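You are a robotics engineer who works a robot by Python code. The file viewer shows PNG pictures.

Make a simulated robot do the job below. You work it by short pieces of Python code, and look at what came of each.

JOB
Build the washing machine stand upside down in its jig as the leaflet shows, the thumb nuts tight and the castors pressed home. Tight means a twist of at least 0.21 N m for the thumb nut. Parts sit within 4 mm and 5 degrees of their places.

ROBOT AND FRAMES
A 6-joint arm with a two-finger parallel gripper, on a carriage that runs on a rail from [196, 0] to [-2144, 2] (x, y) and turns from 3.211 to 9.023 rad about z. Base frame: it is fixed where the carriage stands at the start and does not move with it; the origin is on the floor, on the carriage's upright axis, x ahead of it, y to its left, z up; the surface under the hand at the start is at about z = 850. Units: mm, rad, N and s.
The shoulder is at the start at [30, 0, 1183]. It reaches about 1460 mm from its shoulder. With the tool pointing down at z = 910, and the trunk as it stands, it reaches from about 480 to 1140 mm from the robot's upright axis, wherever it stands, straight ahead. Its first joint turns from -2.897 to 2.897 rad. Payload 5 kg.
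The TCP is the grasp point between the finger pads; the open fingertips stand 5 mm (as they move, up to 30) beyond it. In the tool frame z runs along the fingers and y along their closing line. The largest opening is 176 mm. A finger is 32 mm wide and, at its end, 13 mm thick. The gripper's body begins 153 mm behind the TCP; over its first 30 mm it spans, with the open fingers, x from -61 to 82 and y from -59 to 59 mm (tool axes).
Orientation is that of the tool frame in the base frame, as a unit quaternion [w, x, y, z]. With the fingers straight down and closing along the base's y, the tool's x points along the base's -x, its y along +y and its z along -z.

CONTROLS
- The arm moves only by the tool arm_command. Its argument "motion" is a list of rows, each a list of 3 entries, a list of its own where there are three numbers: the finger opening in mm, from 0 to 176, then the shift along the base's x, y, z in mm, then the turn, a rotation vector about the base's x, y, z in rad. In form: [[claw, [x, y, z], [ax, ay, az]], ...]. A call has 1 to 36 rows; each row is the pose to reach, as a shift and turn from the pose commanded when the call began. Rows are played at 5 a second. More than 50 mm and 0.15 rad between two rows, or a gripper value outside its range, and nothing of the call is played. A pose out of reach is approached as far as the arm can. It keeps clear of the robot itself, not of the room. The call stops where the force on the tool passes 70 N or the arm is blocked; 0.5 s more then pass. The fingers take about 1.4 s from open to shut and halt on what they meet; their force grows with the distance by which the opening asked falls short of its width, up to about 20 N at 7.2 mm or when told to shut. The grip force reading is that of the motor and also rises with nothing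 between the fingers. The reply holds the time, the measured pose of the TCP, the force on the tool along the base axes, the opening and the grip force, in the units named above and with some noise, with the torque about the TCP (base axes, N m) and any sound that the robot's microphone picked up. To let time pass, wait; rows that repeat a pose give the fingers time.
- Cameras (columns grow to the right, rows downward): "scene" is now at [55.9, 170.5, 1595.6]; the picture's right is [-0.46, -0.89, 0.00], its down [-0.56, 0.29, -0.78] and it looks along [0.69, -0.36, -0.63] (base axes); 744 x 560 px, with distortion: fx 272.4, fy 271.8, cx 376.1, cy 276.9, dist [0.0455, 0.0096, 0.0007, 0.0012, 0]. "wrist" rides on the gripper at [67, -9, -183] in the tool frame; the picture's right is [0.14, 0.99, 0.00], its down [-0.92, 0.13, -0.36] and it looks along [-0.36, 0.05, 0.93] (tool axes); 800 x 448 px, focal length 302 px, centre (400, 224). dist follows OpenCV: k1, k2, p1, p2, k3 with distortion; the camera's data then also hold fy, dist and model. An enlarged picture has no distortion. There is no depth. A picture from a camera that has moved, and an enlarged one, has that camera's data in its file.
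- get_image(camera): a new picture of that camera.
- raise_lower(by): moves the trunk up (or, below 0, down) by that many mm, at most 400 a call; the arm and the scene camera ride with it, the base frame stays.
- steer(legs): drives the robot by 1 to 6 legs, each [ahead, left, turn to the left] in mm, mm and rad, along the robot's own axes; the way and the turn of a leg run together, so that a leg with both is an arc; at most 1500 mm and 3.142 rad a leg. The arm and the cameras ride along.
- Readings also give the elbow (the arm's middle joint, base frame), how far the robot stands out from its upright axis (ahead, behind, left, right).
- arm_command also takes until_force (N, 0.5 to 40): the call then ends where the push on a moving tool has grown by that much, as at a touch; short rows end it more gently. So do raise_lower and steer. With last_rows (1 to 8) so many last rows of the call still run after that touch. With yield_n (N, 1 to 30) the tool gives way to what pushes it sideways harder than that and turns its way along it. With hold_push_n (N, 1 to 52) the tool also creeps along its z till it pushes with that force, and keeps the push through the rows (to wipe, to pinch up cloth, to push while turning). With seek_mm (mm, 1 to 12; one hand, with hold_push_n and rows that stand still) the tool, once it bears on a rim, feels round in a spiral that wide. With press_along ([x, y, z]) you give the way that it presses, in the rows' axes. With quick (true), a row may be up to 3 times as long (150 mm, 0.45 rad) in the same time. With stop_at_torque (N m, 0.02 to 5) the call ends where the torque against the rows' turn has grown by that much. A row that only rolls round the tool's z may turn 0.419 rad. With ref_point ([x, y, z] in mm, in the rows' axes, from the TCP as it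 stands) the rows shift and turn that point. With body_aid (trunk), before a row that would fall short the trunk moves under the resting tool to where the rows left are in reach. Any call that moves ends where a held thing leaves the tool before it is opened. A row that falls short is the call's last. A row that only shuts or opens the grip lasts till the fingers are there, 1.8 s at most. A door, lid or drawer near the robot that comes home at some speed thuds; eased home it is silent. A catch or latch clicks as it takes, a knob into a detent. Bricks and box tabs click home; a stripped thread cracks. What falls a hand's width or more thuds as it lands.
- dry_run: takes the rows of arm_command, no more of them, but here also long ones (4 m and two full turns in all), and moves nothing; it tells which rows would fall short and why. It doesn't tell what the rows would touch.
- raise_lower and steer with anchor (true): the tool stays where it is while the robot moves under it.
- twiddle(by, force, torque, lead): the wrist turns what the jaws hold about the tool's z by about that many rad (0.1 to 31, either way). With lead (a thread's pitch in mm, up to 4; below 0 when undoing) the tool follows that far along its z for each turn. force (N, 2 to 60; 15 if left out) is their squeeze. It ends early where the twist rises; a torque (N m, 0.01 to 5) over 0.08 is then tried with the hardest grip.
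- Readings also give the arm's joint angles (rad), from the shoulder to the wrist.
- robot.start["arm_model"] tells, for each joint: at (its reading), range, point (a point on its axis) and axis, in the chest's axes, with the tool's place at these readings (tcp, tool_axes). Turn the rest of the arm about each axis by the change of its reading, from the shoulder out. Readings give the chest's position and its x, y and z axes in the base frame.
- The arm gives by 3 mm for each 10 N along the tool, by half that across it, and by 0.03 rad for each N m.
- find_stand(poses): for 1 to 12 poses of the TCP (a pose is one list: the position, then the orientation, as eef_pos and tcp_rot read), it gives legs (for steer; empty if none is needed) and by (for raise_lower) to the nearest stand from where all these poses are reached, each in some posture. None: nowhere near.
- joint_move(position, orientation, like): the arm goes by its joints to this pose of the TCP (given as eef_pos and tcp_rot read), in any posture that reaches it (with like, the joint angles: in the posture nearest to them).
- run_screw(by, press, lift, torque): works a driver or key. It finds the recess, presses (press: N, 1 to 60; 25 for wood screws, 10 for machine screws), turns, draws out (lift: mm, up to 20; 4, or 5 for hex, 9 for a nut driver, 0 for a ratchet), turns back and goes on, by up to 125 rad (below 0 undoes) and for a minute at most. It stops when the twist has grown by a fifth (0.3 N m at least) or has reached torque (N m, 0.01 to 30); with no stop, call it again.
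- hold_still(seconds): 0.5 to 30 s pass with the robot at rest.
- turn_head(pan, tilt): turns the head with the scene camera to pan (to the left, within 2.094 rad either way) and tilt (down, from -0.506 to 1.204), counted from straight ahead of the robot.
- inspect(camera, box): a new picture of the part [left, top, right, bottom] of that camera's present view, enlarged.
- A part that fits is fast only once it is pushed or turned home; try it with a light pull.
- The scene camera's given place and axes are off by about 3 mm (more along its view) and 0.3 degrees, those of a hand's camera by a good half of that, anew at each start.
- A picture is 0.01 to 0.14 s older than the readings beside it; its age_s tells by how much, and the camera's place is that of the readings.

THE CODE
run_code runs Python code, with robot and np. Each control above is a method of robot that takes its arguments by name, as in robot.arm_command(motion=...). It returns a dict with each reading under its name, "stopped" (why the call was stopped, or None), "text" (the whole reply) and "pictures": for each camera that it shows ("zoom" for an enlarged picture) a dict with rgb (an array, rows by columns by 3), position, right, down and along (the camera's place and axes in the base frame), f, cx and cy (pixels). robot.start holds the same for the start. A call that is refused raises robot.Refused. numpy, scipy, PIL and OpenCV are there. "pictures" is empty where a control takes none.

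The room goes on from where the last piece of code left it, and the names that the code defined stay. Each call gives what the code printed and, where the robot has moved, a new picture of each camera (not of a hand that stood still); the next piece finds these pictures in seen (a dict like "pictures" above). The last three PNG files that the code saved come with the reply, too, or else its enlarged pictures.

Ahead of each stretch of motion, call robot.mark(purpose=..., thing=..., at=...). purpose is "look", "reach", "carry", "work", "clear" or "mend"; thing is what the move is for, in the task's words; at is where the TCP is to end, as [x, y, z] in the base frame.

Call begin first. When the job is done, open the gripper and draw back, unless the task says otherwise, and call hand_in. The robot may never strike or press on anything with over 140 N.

Request:
begin()

```text
The code runs in /workdir/runs/start0.
clock: 0.0
eef_pos: [562.4, 198.7, 1194.8]
tcp_rot: [0.0, -0.001, 1.0, 0.0]
contact_force: [0.5, 0.3, -0.6]
wrist_torque: [0.01, 0.03, 0.01]
opening: 176.1
grip_force: 0.0
joint angles: [-0.356, 0.223, 0.0, 2.077, 0.0, 0.841, 0.356]
elbow: [208.5, 66.1, 1808.5]
trunk travel left (down, up): [-150.0, 200.0]
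robot x, y, heading: [6.4, 3.3, -0.001]
stands out: [631.0, 2375.0, 358.0, 247.0]
chest position: [0.3, -0.6, 1182.9]
chest axes: [[1.0, 0.0, 0.0], [0.0, 1.0, 0.0], [0.0, 0.0, 1.0]]
head pan, tilt: [-0.48, 0.682]
at 0 s; pictures: scene, wrist
```

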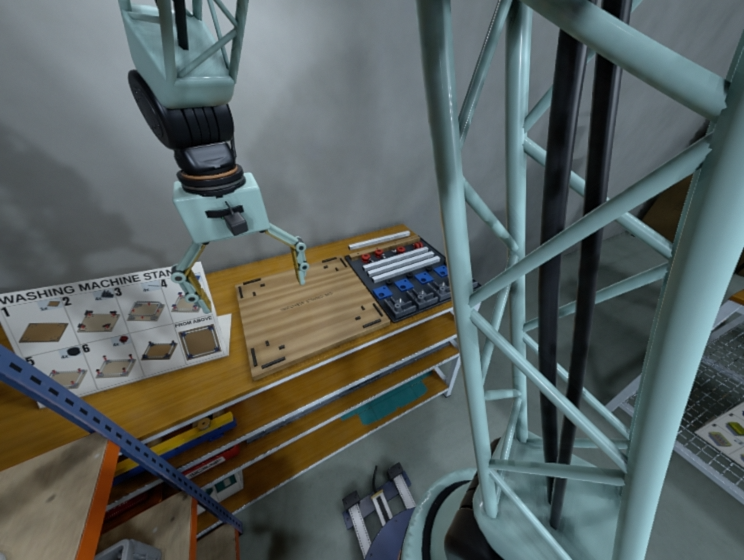

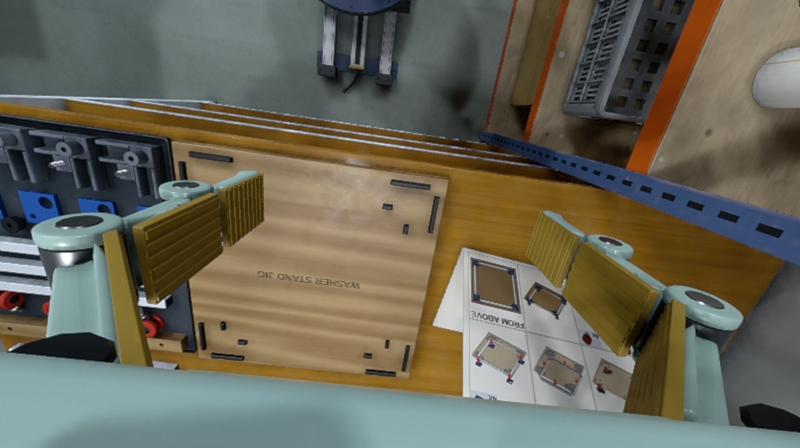

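```python
print(robot.start.keys())
print(robot.start['arm_model'])
print(robot.start['text'])
from PIL import Image
def sv(p,name):
    Image.fromarray(np.asarray(p['rgb']).astype(np.uint8)).save(name)
r1=robot.inspect(camera='scene',box=[0,255,240,415]); sv(r1['pictures']['zoom'],'a.png')
r2=robot.inspect(camera='scene',box=[335,220,465,330]); sv(r2['pictures']['zoom'],'b.png')
r3=robot.inspect(camera='scene',box=[225,245,400,390]); sv(r3['pictures']['zoom'],'c.png')
print({k:v for k,v in r1['pictures']['zoom'].items() if k!='rgb'}, r1['pictures']['zoom']['rgb'].shape)
```

```text
dict_keys(['stopped', 'text', 'clock', 'eef_pos', 'tcp_rot', 'contact_force', 'wrist_torque', 'opening', 'grip_force', 'joint angles', 'elbow', 'trunk travel left (down, up)', 'robot x, y, heading', 'stands out', 'chest position', 'chest axes', 'head pan, tilt', 'pictures', 'arm_model'])
{'at': [-0.35605, 0.22358, 0.0, 2.07659, 0.0, 0.84142, 0.35587], 'range': [[-2.86234, 2.86234], [-1.46608, 2.05949], [0.0, 0.0], [0.03491, 2.56563], [-2.86234, 2.86234], [-2.00713, 2.00713], [-3.00197, 3.00197]], 'point': [[30.0, 0.0, -178.0], [30.0, 0.0, 0.0], [70.5, 15.1, 190.0], [206.1, 65.5, 623.5], [339.4, 115.0, 556.7], [563.0, 198.2, 343.6], [563.0, 198.2, 273.6]], 'axis': [[0.0, 0.0, -1.0], [-0.3485, 0.9373, 0.0], [0.0, 0.0, 0.0], [-0.3485, 0.9373, 0.0], [0.6989, 0.2599, -0.6663], [-0.3485, 0.9373, 0.0], [0.0001, 0.0, -1.0]], 'slides': [False, False, False, False, False, False, False], 'tcp': [563.0, 198.1, 10.6], 'tool_axes': [[-1.0, 0.0, -0.0001], [0.0, 1.0, 0.0], [0.0001, 0.0, -1.0]]}
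clock: 0.0
eef_pos: [562.4, 198.7, 1194.8]
tcp_rot: [0.0, -0.001, 1.0, 0.0]
contact_force: [0.5, 0.3, -0.6]
wrist_torque: [0.01, 0.03, 0.01]
opening: 176.1
grip_force: 0.0
joint angles: [-0.356, 0.223, 0.0, 2.077, 0.0, 0.841, 0.356]
elbow: [208.5, 66.1, 1808.5]
trunk travel left (down, up): [-150.0, 200.0]
robot x, y, heading: [6.4, 3.3, -0.001]
stands out: [631.0, 2375.0, 358.0, 247.0]
chest position: [0.3, -0.6, 1182.9]
chest axes: [[1.0, 0.0, 0.0], [0.0, 1.0, 0.0], [0.0, 0.0, 1.0]]
head pan, tilt: [-0.48, 0.682]
{'position': array([  55.9,  170.5, 1595.6]), 'right': array([-0.4613, -0.8873,  0.    ]), 'down': array([-0.5598,  0.291 , -0.7759]), 'along': array([ 0.6884, -0.3579, -0.6309]), 'f': 960.4, 'cx': 1213.1, 'cy': 82.3, 'age_s': 0.04} (564, 744, 3)
at 0 s; pictures: a.png, b.png, c.png
```

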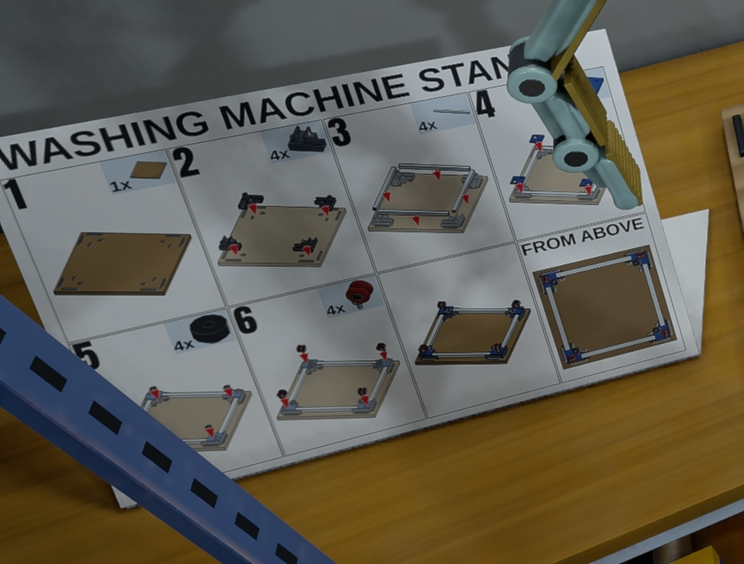

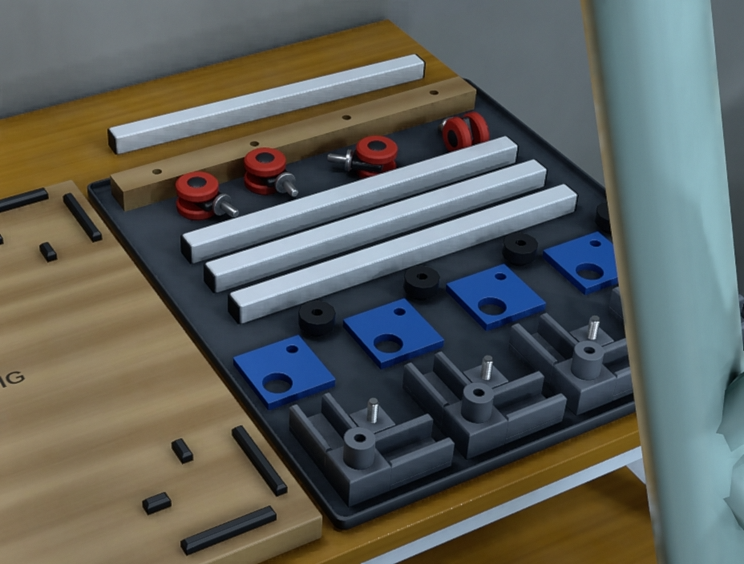

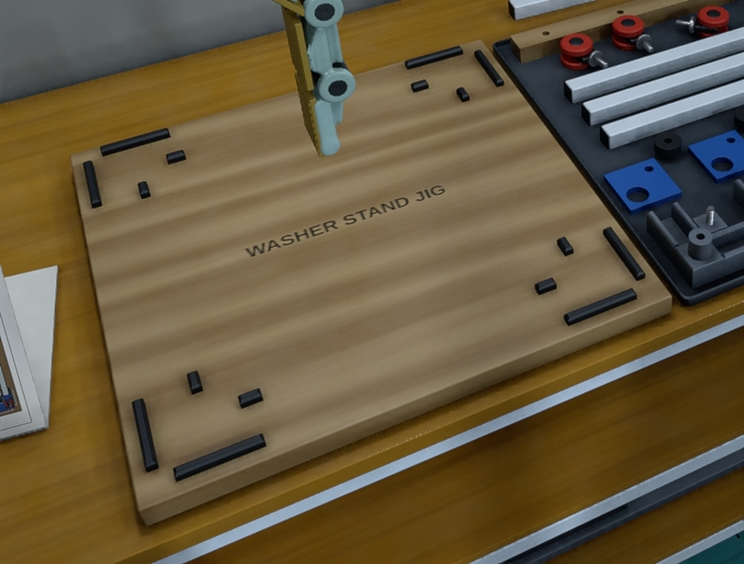

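```python
def z(cam,box,name):
    r=robot.inspect(camera=cam,box=box); p=r['pictures']['zoom']; sv(p,name); return p
z('scene',[60,275,170,345],'a.png')
z('scene',[135,305,235,385],'b.png')
z('scene',[40,335,150,410],'c.png')
```

```text
at 0 s; pictures: a.png, b.png, c.png
```

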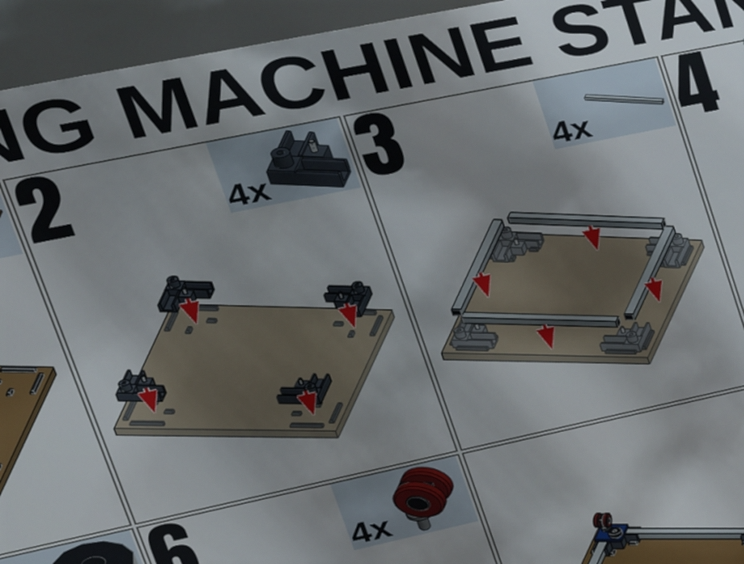

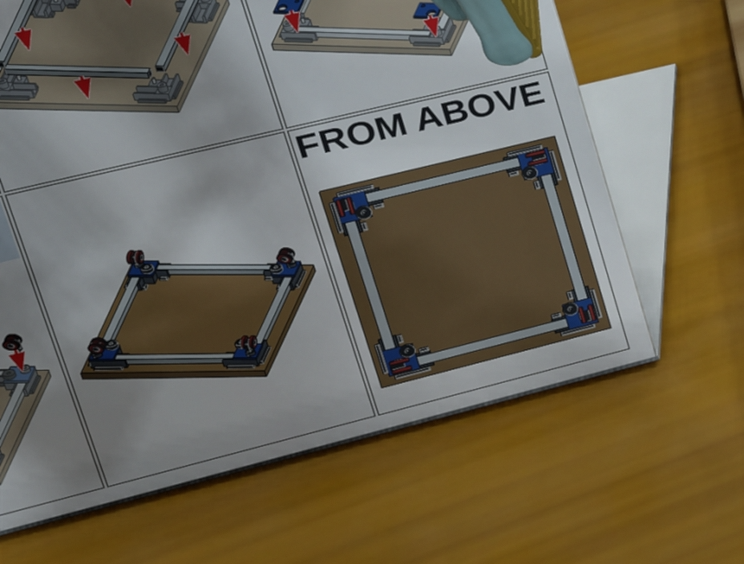

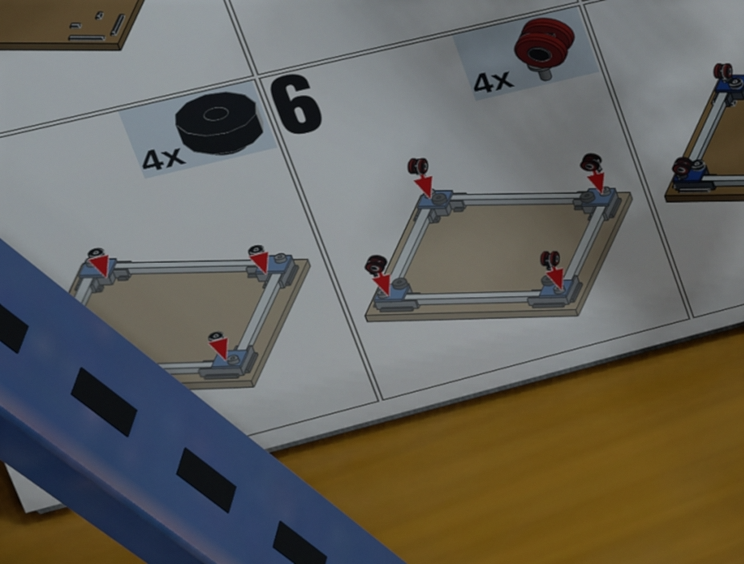

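```python
z('wrist',[455,240,635,410],'a.png')
z('wrist',[0,110,200,250],'b.png')
z('wrist',[0,230,200,370],'c.png')
```

```text
at 0 s; pictures: a.png, b.png, c.png
```

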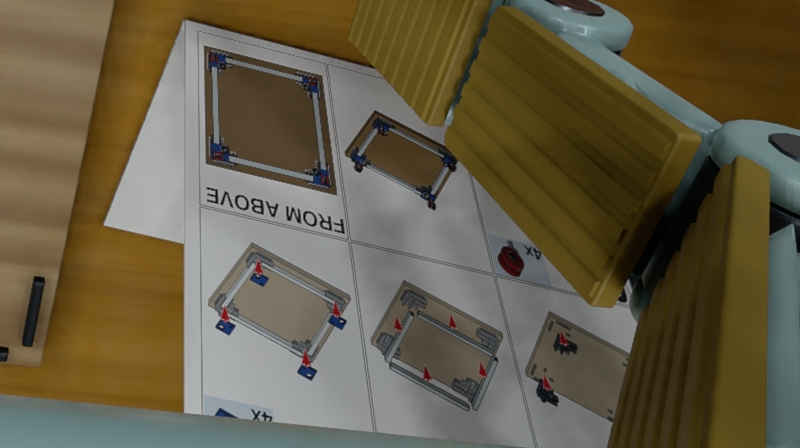

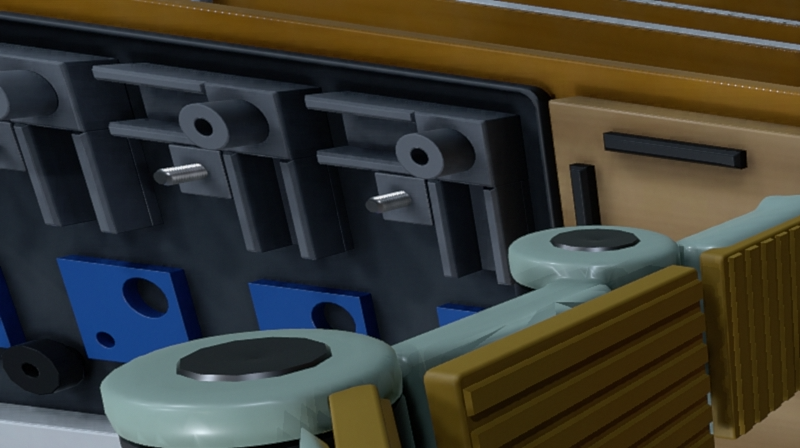

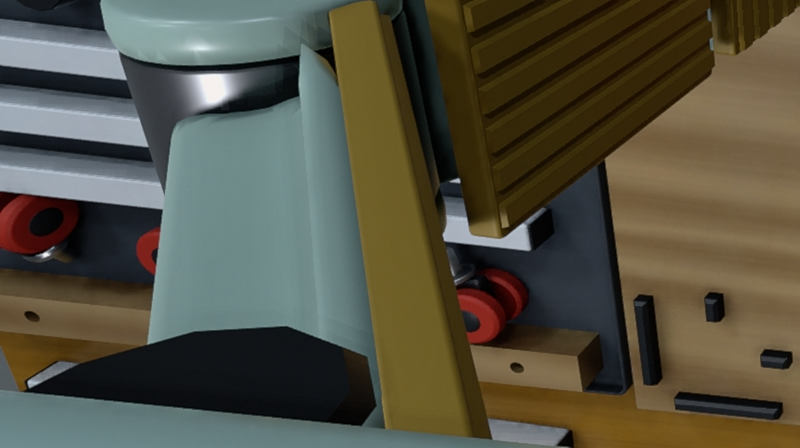

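```python
import cv2
np.set_printoptions(precision=1,suppress=True,linewidth=160)
def ray(p,u,v):
    if 'dist' in p and p.get('dist') is not None:
        K=np.array([[p['f'],0,p['cx']],[0,p.get('fy',p['f']),p['cy']],[0,0,1.]])
        x,y=cv2.undistortPoints(np.array([[[u,v]]],float),K,np.array(p['dist'],float))[0,0]
    else:
        x=(u-p['cx'])/p['f']; y=(v-p['cy'])/p['f']
    d=np.array(p['right'])*x+np.array(p['down'])*y+np.array(p['along'])
    return np.array(p['position'],float),d/np.linalg.norm(d)
def onz(p,u,v,zz):
    o,d=ray(p,u,v); return o+d*(zz-o[2])/d[2]
def tri(*obs):
    A=np.zeros((3,3));b=np.zeros(3);R=[]
    for p,u,v in obs:
        o,d=ray(p,u,v); M=np.eye(3)-np.outer(d,d);A+=M;b+=M@o;R.append((o,M))
    X=np.linalg.solve(A,b)
    return X,[round(float(np.linalg.norm(M@(X-o))),1) for o,M in R]
def proj(p,X):
    X=np.atleast_2d(np.array(X,float))-np.array(p['position'])
    c=np.stack([X@np.array(p['right']),X@np.array(p['down']),X@np.array(p['along'])],1)
    if p.get('dist') is not None:
        K=np.array([[p['f'],0,p['cx']],[0,p.get('fy',p['f']),p['cy']],[0,0,1.]])
        return cv2.projectPoints(c,np.zeros(3),np.zeros(3),K,np.array(p['dist'],float))[0][:,0]
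    return np.stack([p['cx']+p['f']*c[:,0]/c[:,2],p['cy']+p['f']*c[:,1]/c[:,2]],1)
S0=robot.start['pictures']['scene'];W0=robot.start['pictures']['wrist']
print({k:v for k,v in S0.items() if k!='rgb'});print({k:v for k,v in W0.items() if k!='rgb'})
sJ=z('scene',[225,245,400,390],'a.png')
wJ=z('wrist',[160,130,470,390],'b.png')
sT=z('scene',[335,220,465,330],'c.png')
print({k:v for k,v in wJ.items() if k!='rgb'})
```

```text
{'position': array([  55.9,  170.5, 1595.6]), 'right': array([-0.5, -0.9,  0. ]), 'down': array([-0.6,  0.3, -0.8]), 'along': array([ 0.7, -0.4, -0.6]), 'f': 272.4, 'cx': 376.1, 'cy': 276.9, 'fy': 271.8, 'dist': array([0., 0., 0., 0., 0.]), 'model': 'radial', 'age_s': 0.04}
{'position': array([ 497.3,  188.9, 1376.3]), 'right': array([-0.1,  1. , -0. ]), 'down': array([0.9, 0.1, 0.4]), 'along': array([ 0.4,  0. , -0.9]), 'f': 301.8, 'cx': 400.0, 'cy': 224.0, 'age_s': 0.024}
{'position': array([ 497.3,  188.9, 1376.3]), 'right': array([-0.1,  1. , -0. ]), 'down': array([0.9, 0.1, 0.4]), 'along': array([ 0.4,  0. , -0.9]), 'f': 520.1, 'cx': 546.5, 'cy': 162.0, 'age_s': 0.024}
at 0 s; pictures: a.png, b.png, c.png
```

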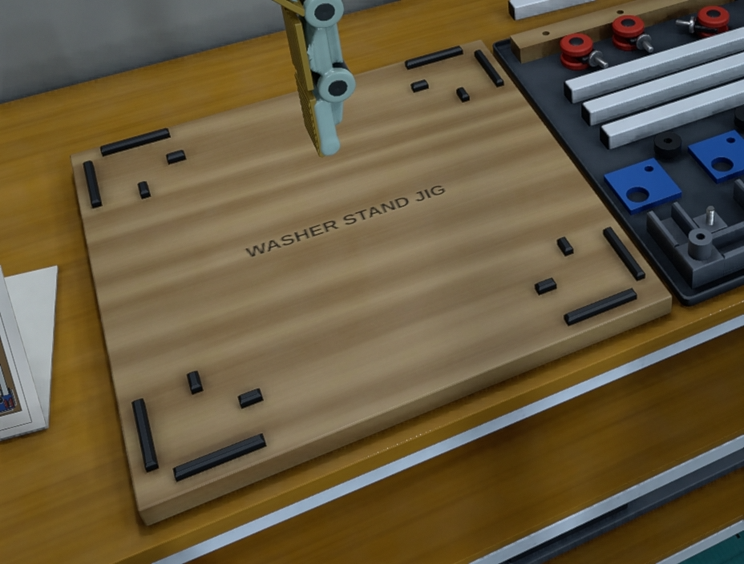

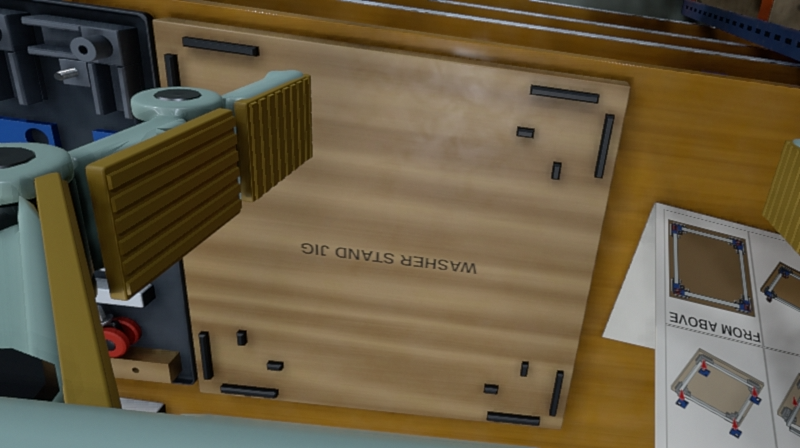

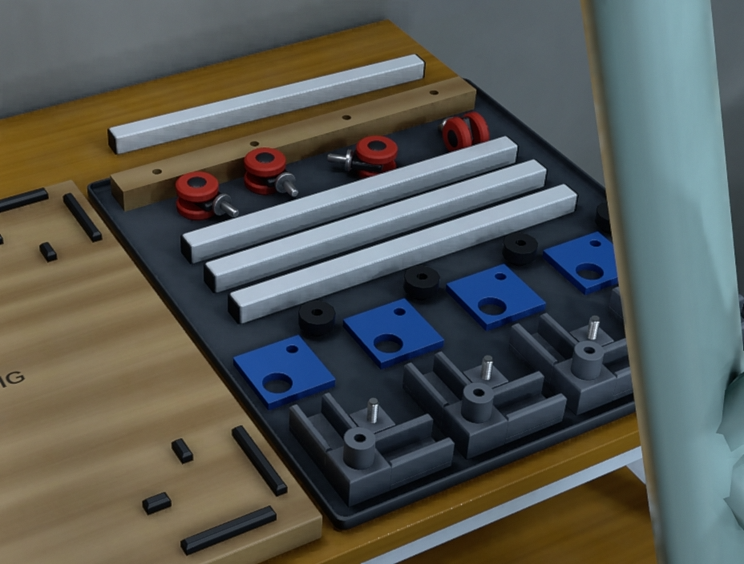

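```python
np.set_printoptions(precision=3,suppress=True,linewidth=160)
pairs={'NL_small1':((194.5,380),(556.5,170)),'NL_small2':((250,396),(525,131.5)),
'FL_s1':((143.5,188),(524.5,368.5)),'FL_s2':((176,155.5),(491,389)),
'FR_s1':((463,93),(241.5,337.5)),'FR_s2':((419.5,85),(275,365.5)),
'NL_corner':((144,512),(630,83)),'FL_corner':((71,156),(561,428)),'FR_corner':((483,41),(200,392)),'NR_corner':((672,296),(153,19))}
for k,(a,b) in pairs.items():
    print(k,*tri((sJ,*a),(wJ,*b)))
```

```text
NL_small1 [691.006 225.325 892.239] [0.2, 0.2]
NL_small2 [655.5   189.021 891.098] [0.1, 0.1]
FL_s1 [938.334 224.757 901.245] [0.6, 0.6]
FL_s2 [976.431 188.993 899.082] [0.2, 0.2]
FR_s1 [ 948.839 -104.74   891.506] [1.1, 1.1]
FR_s2 [983.864 -67.689 892.273] [0.7, 0.7]
NL_corner [595.823 282.247 881.601] [1.0, 1.0]
FL_corner [1038.921  283.285  887.98 ] [1.0, 1.0]
FR_corner [1053.536 -169.369  876.88 ] [0.4, 0.4]
NR_corner [ 598.619 -165.861  881.196] [1.1, 1.1]
at 0 s; pictures: none, as the robot has not moved
```

```python
sC=z('scene',[378,278,438,323],'a.png')
sK=z('scene',[350,235,410,280],'b.png')
sK2=z('scene',[385,228,445,273],'c.png')
print({k:v for k,v in sC.items() if k!='rgb'})
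```

```text
{'position': array([  55.9,  170.5, 1595.6]), 'right': array([-0.461, -0.887,  0.   ]), 'down': array([-0.56 ,  0.291, -0.776]), 'along': array([ 0.688, -0.358, -0.631]), 'f': 3384.9, 'cx': -23.1, 'cy': -11.2, 'age_s': 0.04}
at 0 s; pictures: a.png, b.png, c.png
```

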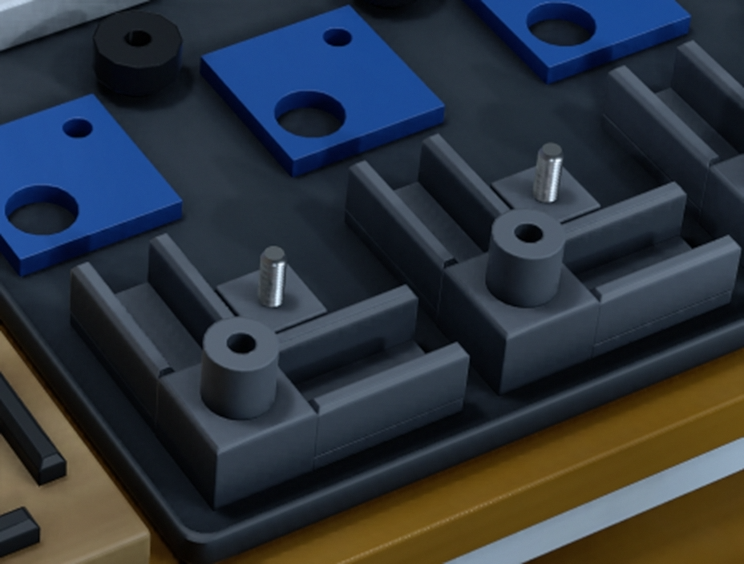

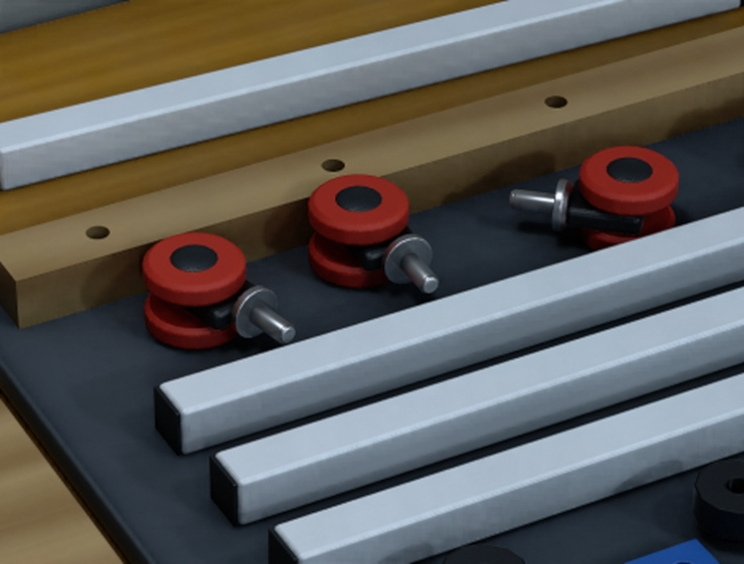

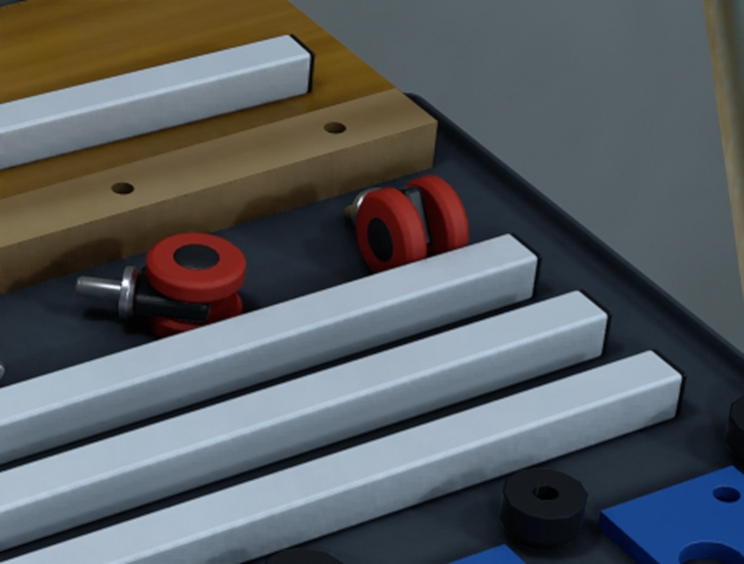

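```python
wC=z('wrist',[10,120,150,215],'a.png')
def rect(p,zz,x0,x1,y0,y1,s=2.0,name=None,grid=20):
    # image: up = +x, left = +y
    H=int((x1-x0)*s);W=int((y1-y0)*s)
    xs=x1-(np.arange(H)+0.5)/s; ys=y1-(np.arange(W)+0.5)/s
    X,Y=np.meshgrid(xs,ys,indexing='ij')
    uv=proj(p,np.stack([X.ravel(),Y.ravel(),np.full(X.size,zz)],1)).reshape(H,W,2).astype(np.float32)
    im=cv2.remap(np.asarray(p['rgb']).astype(np.uint8),uv[...,0],uv[...,1],cv2.INTER_CUBIC)
    if grid:
        im=im.copy()
        for x in np.arange(np.ceil(x0/grid)*grid,x1,grid):
            r=int(round((x1-x)*s-0.5)); cv2.line(im,(0,r),(8,r),(255,255,0),1); cv2.putText(im,str(int(x)),(10,r+4),0,0.35,(255,255,0),1)
            for y in np.arange(np.ceil(y0/grid)*grid,y1,grid):
                c=int(round((y1-y)*s-0.5)); 
                if 0<=r<H and 0<=c<W: im[max(r-1,0):r+1,max(c-1,0):c+1]=(255,255,0)
        for y in np.arange(np.ceil(y0/grid)*grid,y1,grid):
            c=int(round((y1-y)*s-0.5)); cv2.line(im,(c,0),(c,8),(255,255,0),1); cv2.putText(im,str(int(y)),(c-14,20),0,0.35,(255,255,0),1)
    if name: Image.fromarray(im).save(name)
    return im
rect(sT,875,560,1140,-640,-140,1.6,'b.png',grid=40);
rect(sJ,886,560,1080,-200,320,1.6,'c.png',grid=40);
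```

```text
at 0 s; pictures: a.png, b.png, c.png
```

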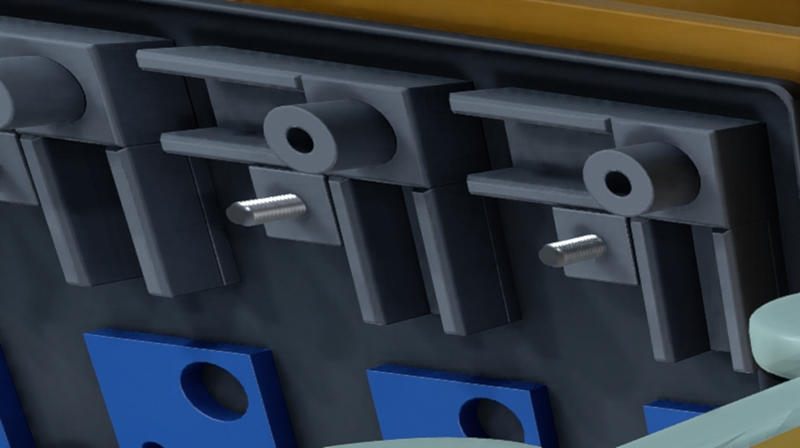

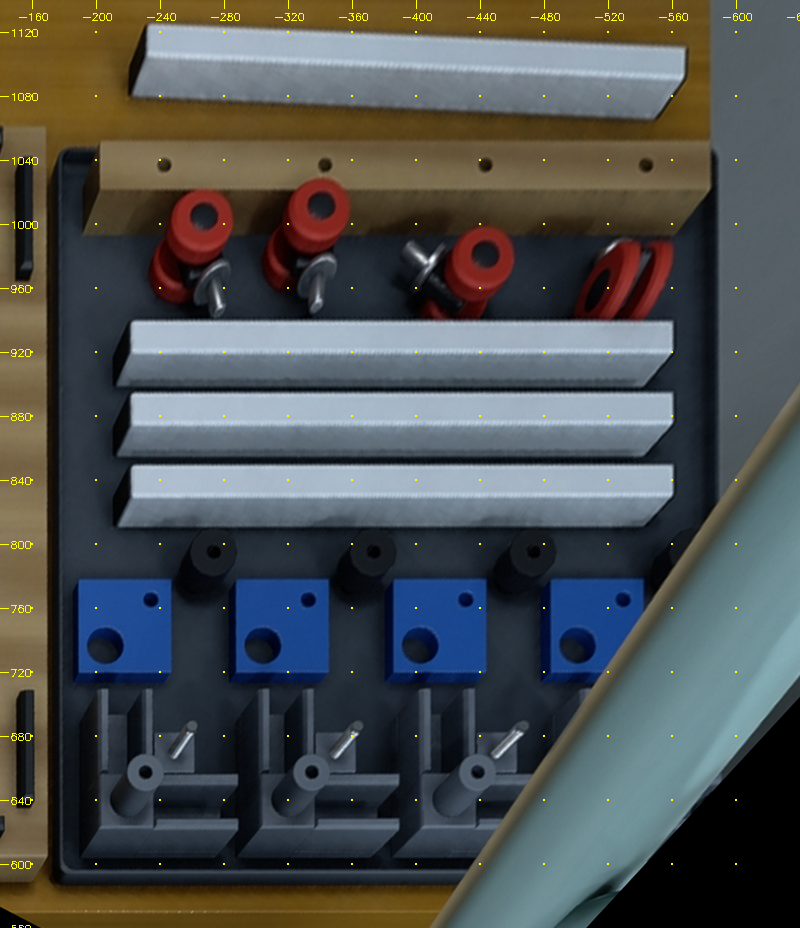

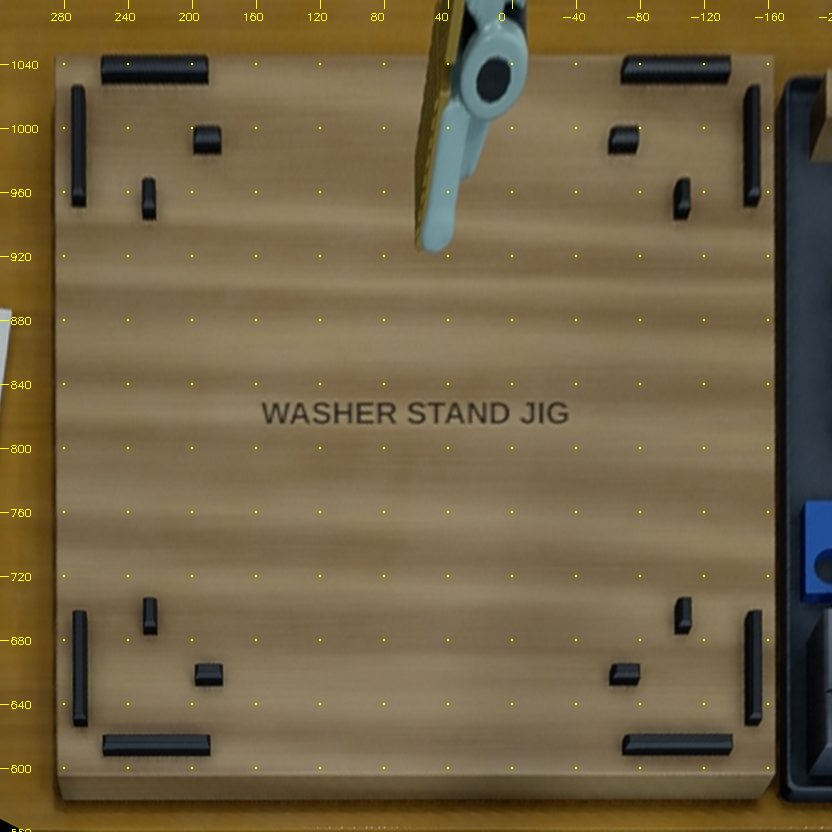

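```python
from scipy.spatial.transform import Rotation as Rot, Slerp
from scipy.optimize import least_squares
g=robot.get_image(camera='wrist'); print(g.keys()); print(g['text'])
for i in range(4):
    p=robot.get_image(camera='wrist')['pictures']['wrist']; print(p['position'],p['along'],p['right'])
def q2R(q): return Rot.from_quat([q[1],q[2],q[3],q[0]]).as_matrix()
def R2q(R):
    q=Rot.from_matrix(R).as_quat(); return [float(q[3]),float(q[0]),float(q[1]),float(q[2])]
RD=np.diag([-1.,1,-1])
def Rz(a): return Rot.from_rotvec([0,0,a]).as_matrix()
def Ryaw(deg): return Rz(np.radians(deg))@RD
AM=robot.start['arm_model']
def fk(q,chest):
    R=np.eye(3);t=np.zeros(3);pts=[]
    for i in range(7):
        a=np.array(AM['axis'][i]);pt=np.array(AM['point'][i]); pts.append(R@pt+t+chest)
        if np.linalg.norm(a)<.5: continue
        Ri=Rot.from_rotvec(a/np.linalg.norm(a)*(q[i]-AM['at'][i])).as_matrix()
        t=R@(pt-Ri@pt)+t; R=R@Ri
    return R@np.array(AM['tcp'])+t+chest, R@np.array(AM['tool_axes']).T, pts
JI=[0,1,3,4,5,6]
def ik(P,R,chest,q0):
    lo=np.array(AM['range'])[JI,0];hi=np.array(AM['range'])[JI,1]
    def f(x):
        q=np.zeros(7);q[JI]=x;p,r,_=fk(q,chest)
        return np.r_[p-P,300*Rot.from_matrix(r@R.T).as_rotvec()]
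    s=least_squares(f,np.clip(np.array(q0)[JI],lo+1e-3,hi-1e-3),bounds=(lo,hi))
    q=np.zeros(7);q[JI]=s.x;return q,np.linalg.norm(s.fun)
for cx in (100,130):
  for P in [(635,58,900),(635,58,1050),(640,-130,1000),(1100,-390,885),(1100,-390,1000),(985,-520,900),(1010,250,1000)]:
    print(cx,P,*ik(np.array(P,float),RD,np.array([cx,0,1183.]),AM['at']))
# finger tips in the wrist picture
wF=z('wrist',[200,150,300,260],'a.png')
sF=z('scene',[160,160,320,320],'b.png')
```

```text
dict_keys(['stopped', 'text', 'taken', 'pictures'])
taken
[ 497.3  188.9 1376.3] [ 0.359  0.049 -0.932] [-0.138  0.99  -0.001]
[ 497.3  188.9 1376.3] [ 0.359  0.049 -0.932] [-0.138  0.99  -0.001]
[ 497.3  188.9 1376.3] [ 0.359  0.049 -0.932] [-0.138  0.99  -0.001]
[ 497.3  188.9 1376.3] [ 0.359  0.049 -0.932] [-0.138  0.99  -0.001]
100 (635, 58, 900) [-0.115  0.6    0.     2.414  0.     0.128  0.114] 2.690639465146528e-13
100 (635, 58, 1050) [-0.115  0.334  0.     2.338  0.     0.47   0.114] 1.6296612148958777e-13
100 (640, -130, 1000) [ 0.249  0.431  0.     2.336  0.     0.374 -0.25 ] 1.982110314225908e-13
100 (1100, -390, 885) [ 0.382  1.152  0.     0.923  0.     1.066 -0.382] 5.606692504051042e-13
100 (1100, -390, 1000) [ 0.382  1.064  0.     0.871  0.     1.206 -0.382] 2.716221967856795e-13
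100 (985, -520, 900) [ 0.546  1.057  0.     1.118  0.     0.967 -0.546] 2.613268683548596e-12
100 (1010, 250, 1000) [-0.277  0.84   0.     1.384  0.     0.918  0.277] 4.146142525382359e-13
130 (635, 58, 900) [-0.122  0.588  0.     2.477  0.     0.077  0.121] 9.503700602466408e-14
130 (635, 58, 1050) [-0.122  0.304  0.     2.397  0.     0.44   0.121] 2.9724101679237e-13
130 (640, -130, 1000) [ 0.264  0.407  0.     2.396  0.     0.339 -0.265] 1.6535473632560702e-13
130 (1100, -390, 885) [ 0.393  1.1    0.     1.05   0.     0.992 -0.393] 2.7690768173364176e-13
130 (1100, -390, 1000) [ 0.393  1.006  0.     1.005  0.     1.131 -0.393] 3.774528979707569e-12
130 (985, -520, 900) [ 0.562  1.017  0.     1.215  0.     0.91  -0.562] 1.1792474753707503e-13
130 (1010, 250, 1000) [-0.286  0.801  0.     1.472  0.     0.868  0.286] 1.8775687378695078e-13
at 0 s; pictures: a.png, b.png
```

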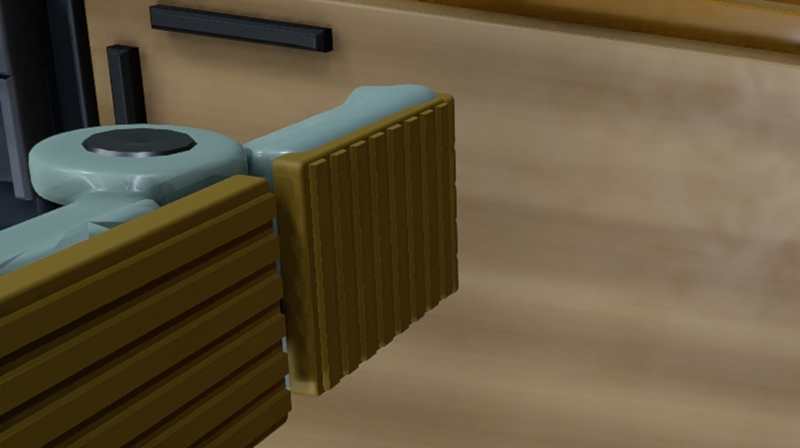

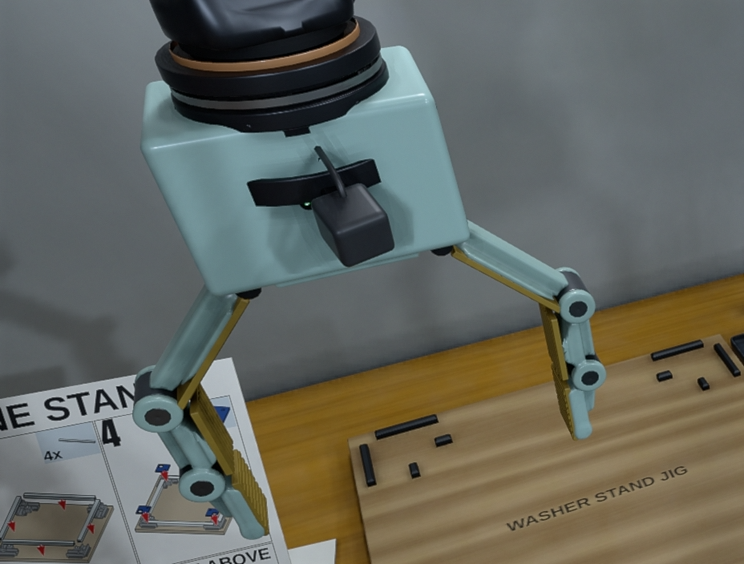

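```python
ST={'r':robot.start,'yaw':0.0,'tilt':np.zeros(3),'open':176.,'cmdP':None,'cmdR':None}
def cur(): 
    r=ST['r']; return np.array(r['eef_pos'],float),q2R(r['tcp_rot'])
def toolpt(p,u,v,axis,val,r=None):
    P,R=cur() if r is None else (np.array(r['eef_pos'],float),q2R(r['tcp_rot']))
    o,d=ray(p,u,v);o=R.T@(o-P);d=R.T@d
    return o+d*(val-o[axis])/d[axis]
for uv in [(455,96),(458,292),(305,155),(320,393)]: print(toolpt(wF,*uv,1,-88))
def Rof(yaw,tilt): return Ryaw(yaw)@Rot.from_rotvec(np.radians(np.array(tilt,float))).as_matrix()
def brief(r):
    print('t',r['clock'],'pos',r['eef_pos'],'F',r['contact_force'],'T',r['wrist_torque'],'open',r['opening'],'grip',r['grip_force'],'stop',r['stopped'])
    R=q2R(r['tcp_rot']); print('   q',r['joint angles'],'rot err deg',np.degrees(Rot.from_matrix(R@Rof(ST['yaw'],ST['tilt']).T).as_rotvec()))
    ex=[l for l in r['text'].split('\n') if l.split(':')[0] not in ('clock','eef_pos','tcp_rot','contact_force','wrist_torque','opening','grip_force','joint angles','elbow','trunk travel left (down, up)','robot x, y, heading','stands out','chest position','chest axes','head pan, tilt')]
    if ex: print('   ',ex)
def plan(wps,v=42.,w=0.135,blend=40.,acc=14.,vend=None):
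    """wps: list of dict(p,yaw,tilt,o,v); returns list of states (p,yaw,tilt,o)"""
    P0,_=cur()
    if ST['cmdP'] is not None: P0=ST['cmdP']
    S=[np.r_[P0,ST['yaw'],ST['tilt'],ST['open'],v]]
    for wp in wps:
        s=S[-1].copy()
        if 'p' in wp: s[:3]=wp['p']
        if 'd' in wp: s[:3]+=np.array(wp['d'],float)
        if 'yaw' in wp: s[3]=wp['yaw']
        if 'tilt' in wp: s[4:7]=wp['tilt']
        if 'o' in wp: s[7]=wp['o']
        s[8]=wp.get('v',v)
        S.append(s)
    def dist(a,b): return max(np.linalg.norm(a[:3]-b[:3]),v/w*Rot.from_matrix(Rof(a[3],a[4:7])@Rof(b[3],b[4:7]).T).magnitude() if abs(a[3]-b[3])<90 else v/w*np.radians(np.hypot(a[3]-b[3],np.linalg.norm(a[4:7]-b[4:7]))),1e-6)
    D=[];VL=[]
    pts=[S[0]]
    def line(a,b,vl):
        n=max(2,int(dist(a,b)/1.0))
        for t in np.linspace(0,1,n+1)[1:]: pts.append(a+(b-a)*t);VL.append(vl)
    last=S[0]
    for i in range(1,len(S)):
        if i<len(S)-1:
            bl=wps[i-1].get('b',blend)
            d1=np.linalg.norm(S[i][:3]-S[i-1][:3])+1e-6;d2=np.linalg.norm(S[i][:3]-S[i+1][:3])+1e-6
            a=S[i]+(S[i-1]-S[i])*min(.5,bl/d1); b=S[i]+(S[i+1]-S[i])*min(.5,bl/d2)
            line(last,a,S[i][8])
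            n=max(4,int(dist(a,S[i])+dist(S[i],b)))
            for t in np.linspace(0,1,n+1)[1:]:
                pts.append((1-t)**2*a+2*t*(1-t)*S[i]+t*t*b);VL.append(S[i][8]*(1-t)+t*S[i+1][8])
            last=b
        else: line(last,S[i],S[i][8])
    pts=np.array(pts);VL=np.array([VL[0]]+VL)
    ds=np.array([dist(pts[i],pts[i+1]) for i in range(len(pts)-1)]);s=np.r_[0,np.cumsum(ds)]
    V=VL.copy();V[0]=min(V[0],4);V[-1]=min(V[-1],3 if vend is None else vend)
    for i in range(1,len(V)): V[i]=min(V[i],np.sqrt(V[i-1]**2+2*acc*ds[i-1]))
    for i in range(len(V)-2,-1,-1): V[i]=min(V[i],np.sqrt(V[i+1]**2+2*acc*ds[i]))
    T=np.r_[0,np.cumsum(ds/((V[1:]+V[:-1])/2))]
    n=max(1,int(np.ceil(T[-1])))
    tt=np.linspace(0,T[-1],n+1)[1:]
    return np.stack([np.interp(tt,T,pts[:,k]) for k in range(8)],1)
def rows_of(states):
    P0,R0=cur()
    if ST['cmdP'] is not None: P0=ST['cmdP']
    R0=Rof(ST['yaw'],ST['tilt']) if ST['cmdR'] is None else ST['cmdR']
    rows=[];prev=np.zeros(3)
    for s in states:
        rv=Rot.from_matrix(Rof(s[3],s[4:7])@R0.T).as_rotvec();n=np.linalg.norm(rv)
        if n>1e-6:
            c=[rv+k*2*np.pi*rv/n for k in (-1,0,1)];rv=min(c,key=lambda x:np.linalg.norm(x-prev))
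        prev=rv
        rows.append([float(np.clip(s[7],0,176)),[float(x) for x in s[:3]-P0],[float(x) for x in rv]])
    return rows
def play(states,quiet=False,**kw):
    states=np.array(states)
    nch=int(np.ceil(len(states)/36))
    for ch in np.array_split(states,nch):
        r=robot.arm_command(motion=rows_of(ch),**kw);ST['r']=r
        s=ch[-1];ST['yaw']=s[3];ST['tilt']=s[4:7].copy();ST['open']=s[7];ST['cmdR']=None
        ST['cmdP']=s[:3].copy() if (r['stopped'] is None and not any(k in kw for k in('hold_push_n','yield_n'))) else None
        if r['stopped']: break
    if not quiet: brief(r)
    return r
def go(*wps,v=42.,blend=40.,acc=14.,**kw):
    return play(plan(list(wps),v=v,blend=blend,acc=acc),**kw)
robot.mark(purpose='reach',thing='first corner piece',at=[650,-225,1010])
r=robot.steer(legs=[[110,0,0]]);ST['r']=r;brief(r);print(r['text'])
W1=robot.get_image(camera='wrist')['pictures']['wrist']
wJ1=z('wrist',[130,60,490,370],'a.png')
print(plan([dict(p=(650,-225,1010),o=50)]))
```

```text
[ 15.52  -88.      3.075]
[-16.199 -88.      2.243]
[ 17.238 -88.    -39.028]
[-14.088 -88.    -39.549]
t 1.4 pos [670.4, 198.8, 1193.0] F [0.5, -0.1, -0.8] T [0.01, -0.01, 0.0] open 176.1 grip 0.0 stop None
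   q [-0.356, 0.223, 0.0, 2.077, 0.0, 0.841, 0.356] rot err deg [0.    0.    0.229]
clock: 1.4
eef_pos: [670.4, 198.8, 1193.0]
tcp_rot: [0.0, -0.002, 1.0, 0.0]
contact_force: [0.5, -0.1, -0.8]
wrist_torque: [0.01, -0.01, 0.0]
opening: 176.1
grip_force: 0.0
joint angles: [-0.356, 0.223, 0.0, 2.077, 0.0, 0.841, 0.356]
elbow: [313.0, 65.1, 1806.0]
trunk travel left (down, up): [-150.0, 200.0]
robot x, y, heading: [105.0, -2.7, 0.005]
stands out: [632.0, 2483.0, 358.0, 247.0]
chest position: [109.0, -0.2, 1182.8]
chest axes: [[1.0, 0.0014, -0.0001], [-0.0014, 1.0, 0.0], [0.0001, 0.0, 1.0]]
head pan, tilt: [-0.48, 0.682]
[[ 669.941  189.261 1188.881    0.       0.       0.       0.     173.164]
 [ 668.905  167.751 1179.593    0.       0.       0.       0.     166.769]
 [ 667.304  134.474 1165.224    0.       0.       0.       0.     156.875]
 [ 665.513   97.265 1149.157    0.       0.       0.       0.     145.813]
 [ 663.721   60.057 1133.09     0.       0.       0.       0.     134.75 ]
 [ 661.93    22.848 1117.023    0.       0.       0.       0.     123.688]
 [ 660.139  -14.361 1100.955    0.       0.       0.       0.     112.625]
 [ 658.348  -51.57  1084.888    0.       0.       0.       0.     101.563]
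 [ 656.557  -88.779 1068.821    0.       0.       0.       0.      90.5  ]
 [ 654.766 -125.988 1052.754    0.       0.       0.       0.      79.437]
 [ 652.975 -163.196 1036.687    0.       0.       0.       0.      68.375]
 [ 651.409 -195.723 1022.642    0.       0.       0.       0.      58.704]
 [ 650.417 -216.346 1013.737    0.       0.       0.       0.      52.573]
 [ 650.    -225.    1010.       0.       0.       0.       0.      50.   ]]
at 1 s; pictures: scene, wrist, a.png
```

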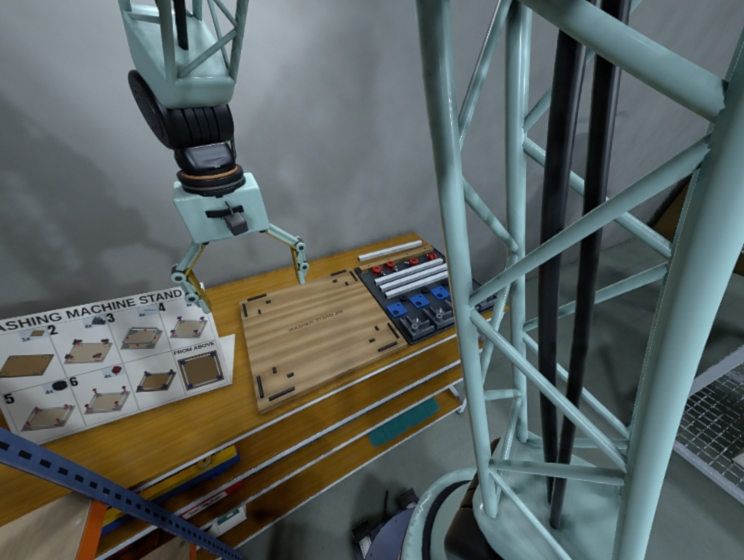

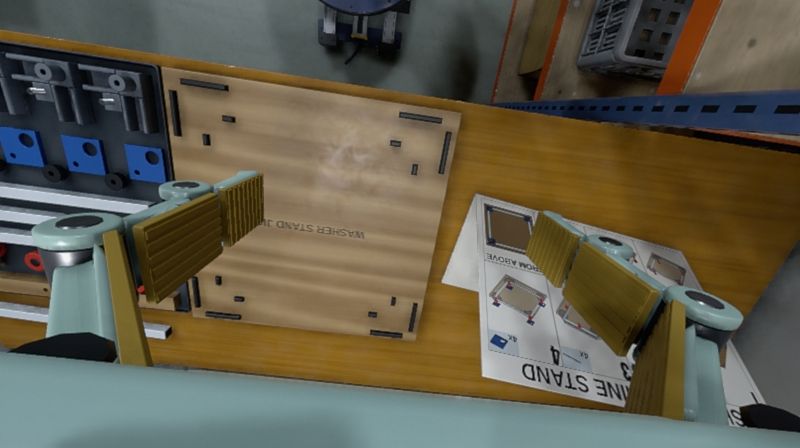

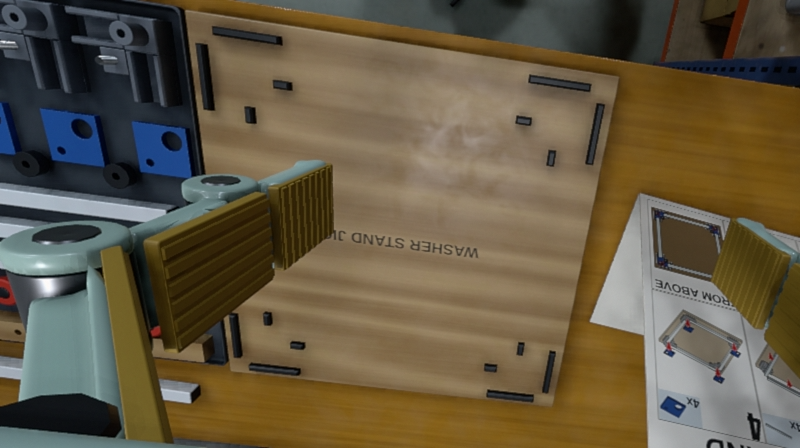

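```python
S1=seen['scene']
def zat(cam,X,half,name=None,full=None):
    full=full or robot.get_image(camera=cam)['pictures'][cam]
    u,v=proj(full,X)[0]; h,w=full['rgb'].shape[:2]; hv=half*h/w
    u=np.clip(u,half,w-half);v=np.clip(v,hv,h-hv)
    r=robot.inspect(camera=cam,box=[int(round(u-half)),int(round(v-hv)),int(round(u+half)),int(round(v+hv))]);p=r['pictures']['zoom']
    if name: sv(p,name)
    return p
JC={'NL':(665,230),'NR':(665,-115),'FL':(1000,230),'FR':(1000,-115)}
sJc={k:zat('scene',(*v,875),32,full=S1) for k,v in JC.items()}
wJc={k:zat('wrist',(*v,875),70,full=W1) for k,v in JC.items()}
sT1=z('scene',[345,230,475,345],'c.png')
z('scene',[175,345,232,390],'a.png');z('scene',[125,355,185,400],'b.png');
print(W1['position'],S1['position'])
```

```text
[ 604.   190.7 1377. ] [ 163.5  170.7 1595.6]
at 1 s; pictures: c.png, a.png, b.png
```

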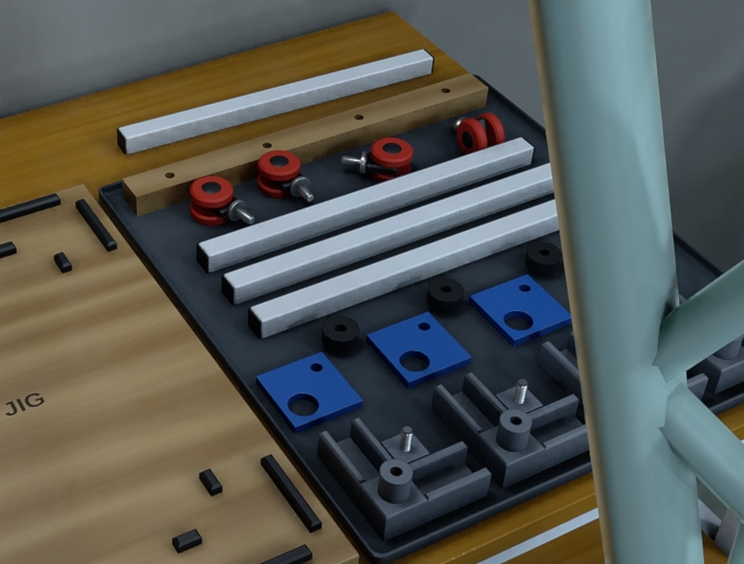

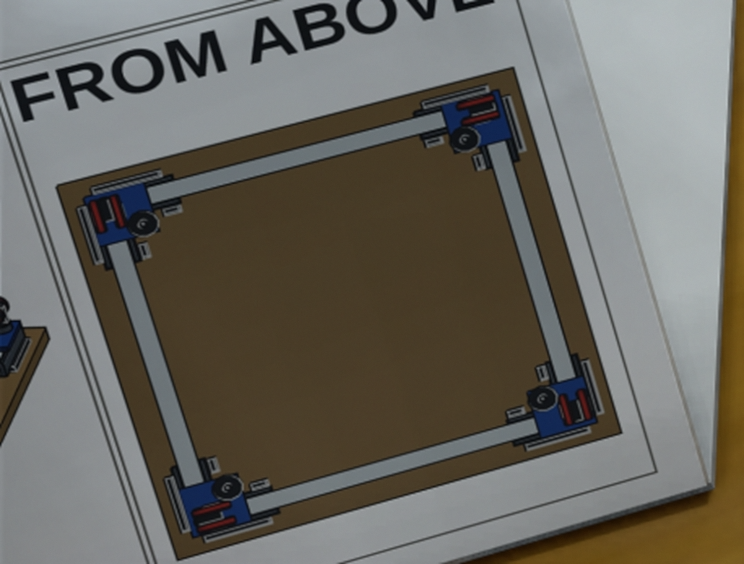

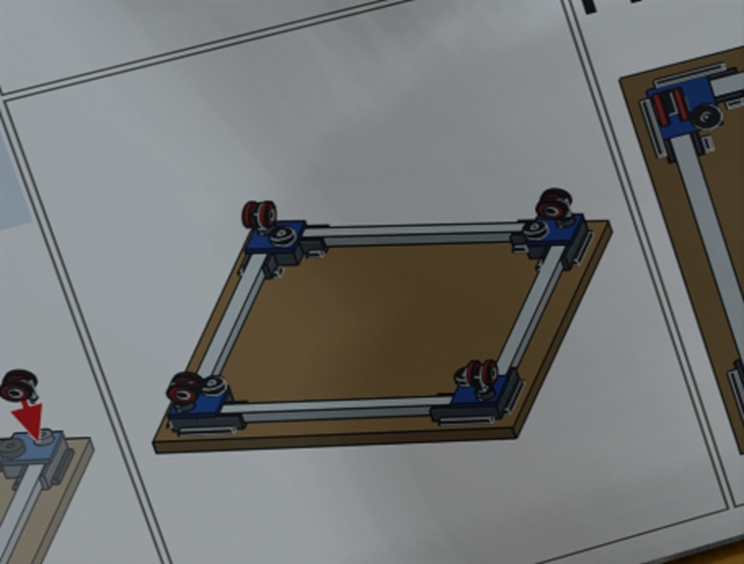

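```python
ST['cmdP']=np.array([671.5,198.5,1193.8])
r=go(dict(p=(650,-225,1000),o=44))
W2=robot.get_image(camera='wrist')['pictures']['wrist'];print(W2['position'],W2['along'],W2['right'])
wC1=zat('wrist',(660,-240,880),90,'a.png')
wF2=z('wrist',[330,180,470,270],'b.png')
```

```text
t 5.6 pos [649.2, -223.8, 999.4] F [0.7, 0.3, 0.1] T [0.05, -0.03, -0.02] open 44.0 grip 0.2 stop None
   q [0.414, 0.459, 0.0, 2.269, -0.009, 0.417, -0.407] rot err deg [-0.115  0.229  0.115]
    ["joints allow a turn about the tool's z of: [3.316, -2.618]"]
[ 582.3 -233.4 1183.2] [ 0.355  0.049 -0.933] [-0.139  0.99  -0.001]
at 6 s; pictures: scene, wrist, a.png, b.png
```

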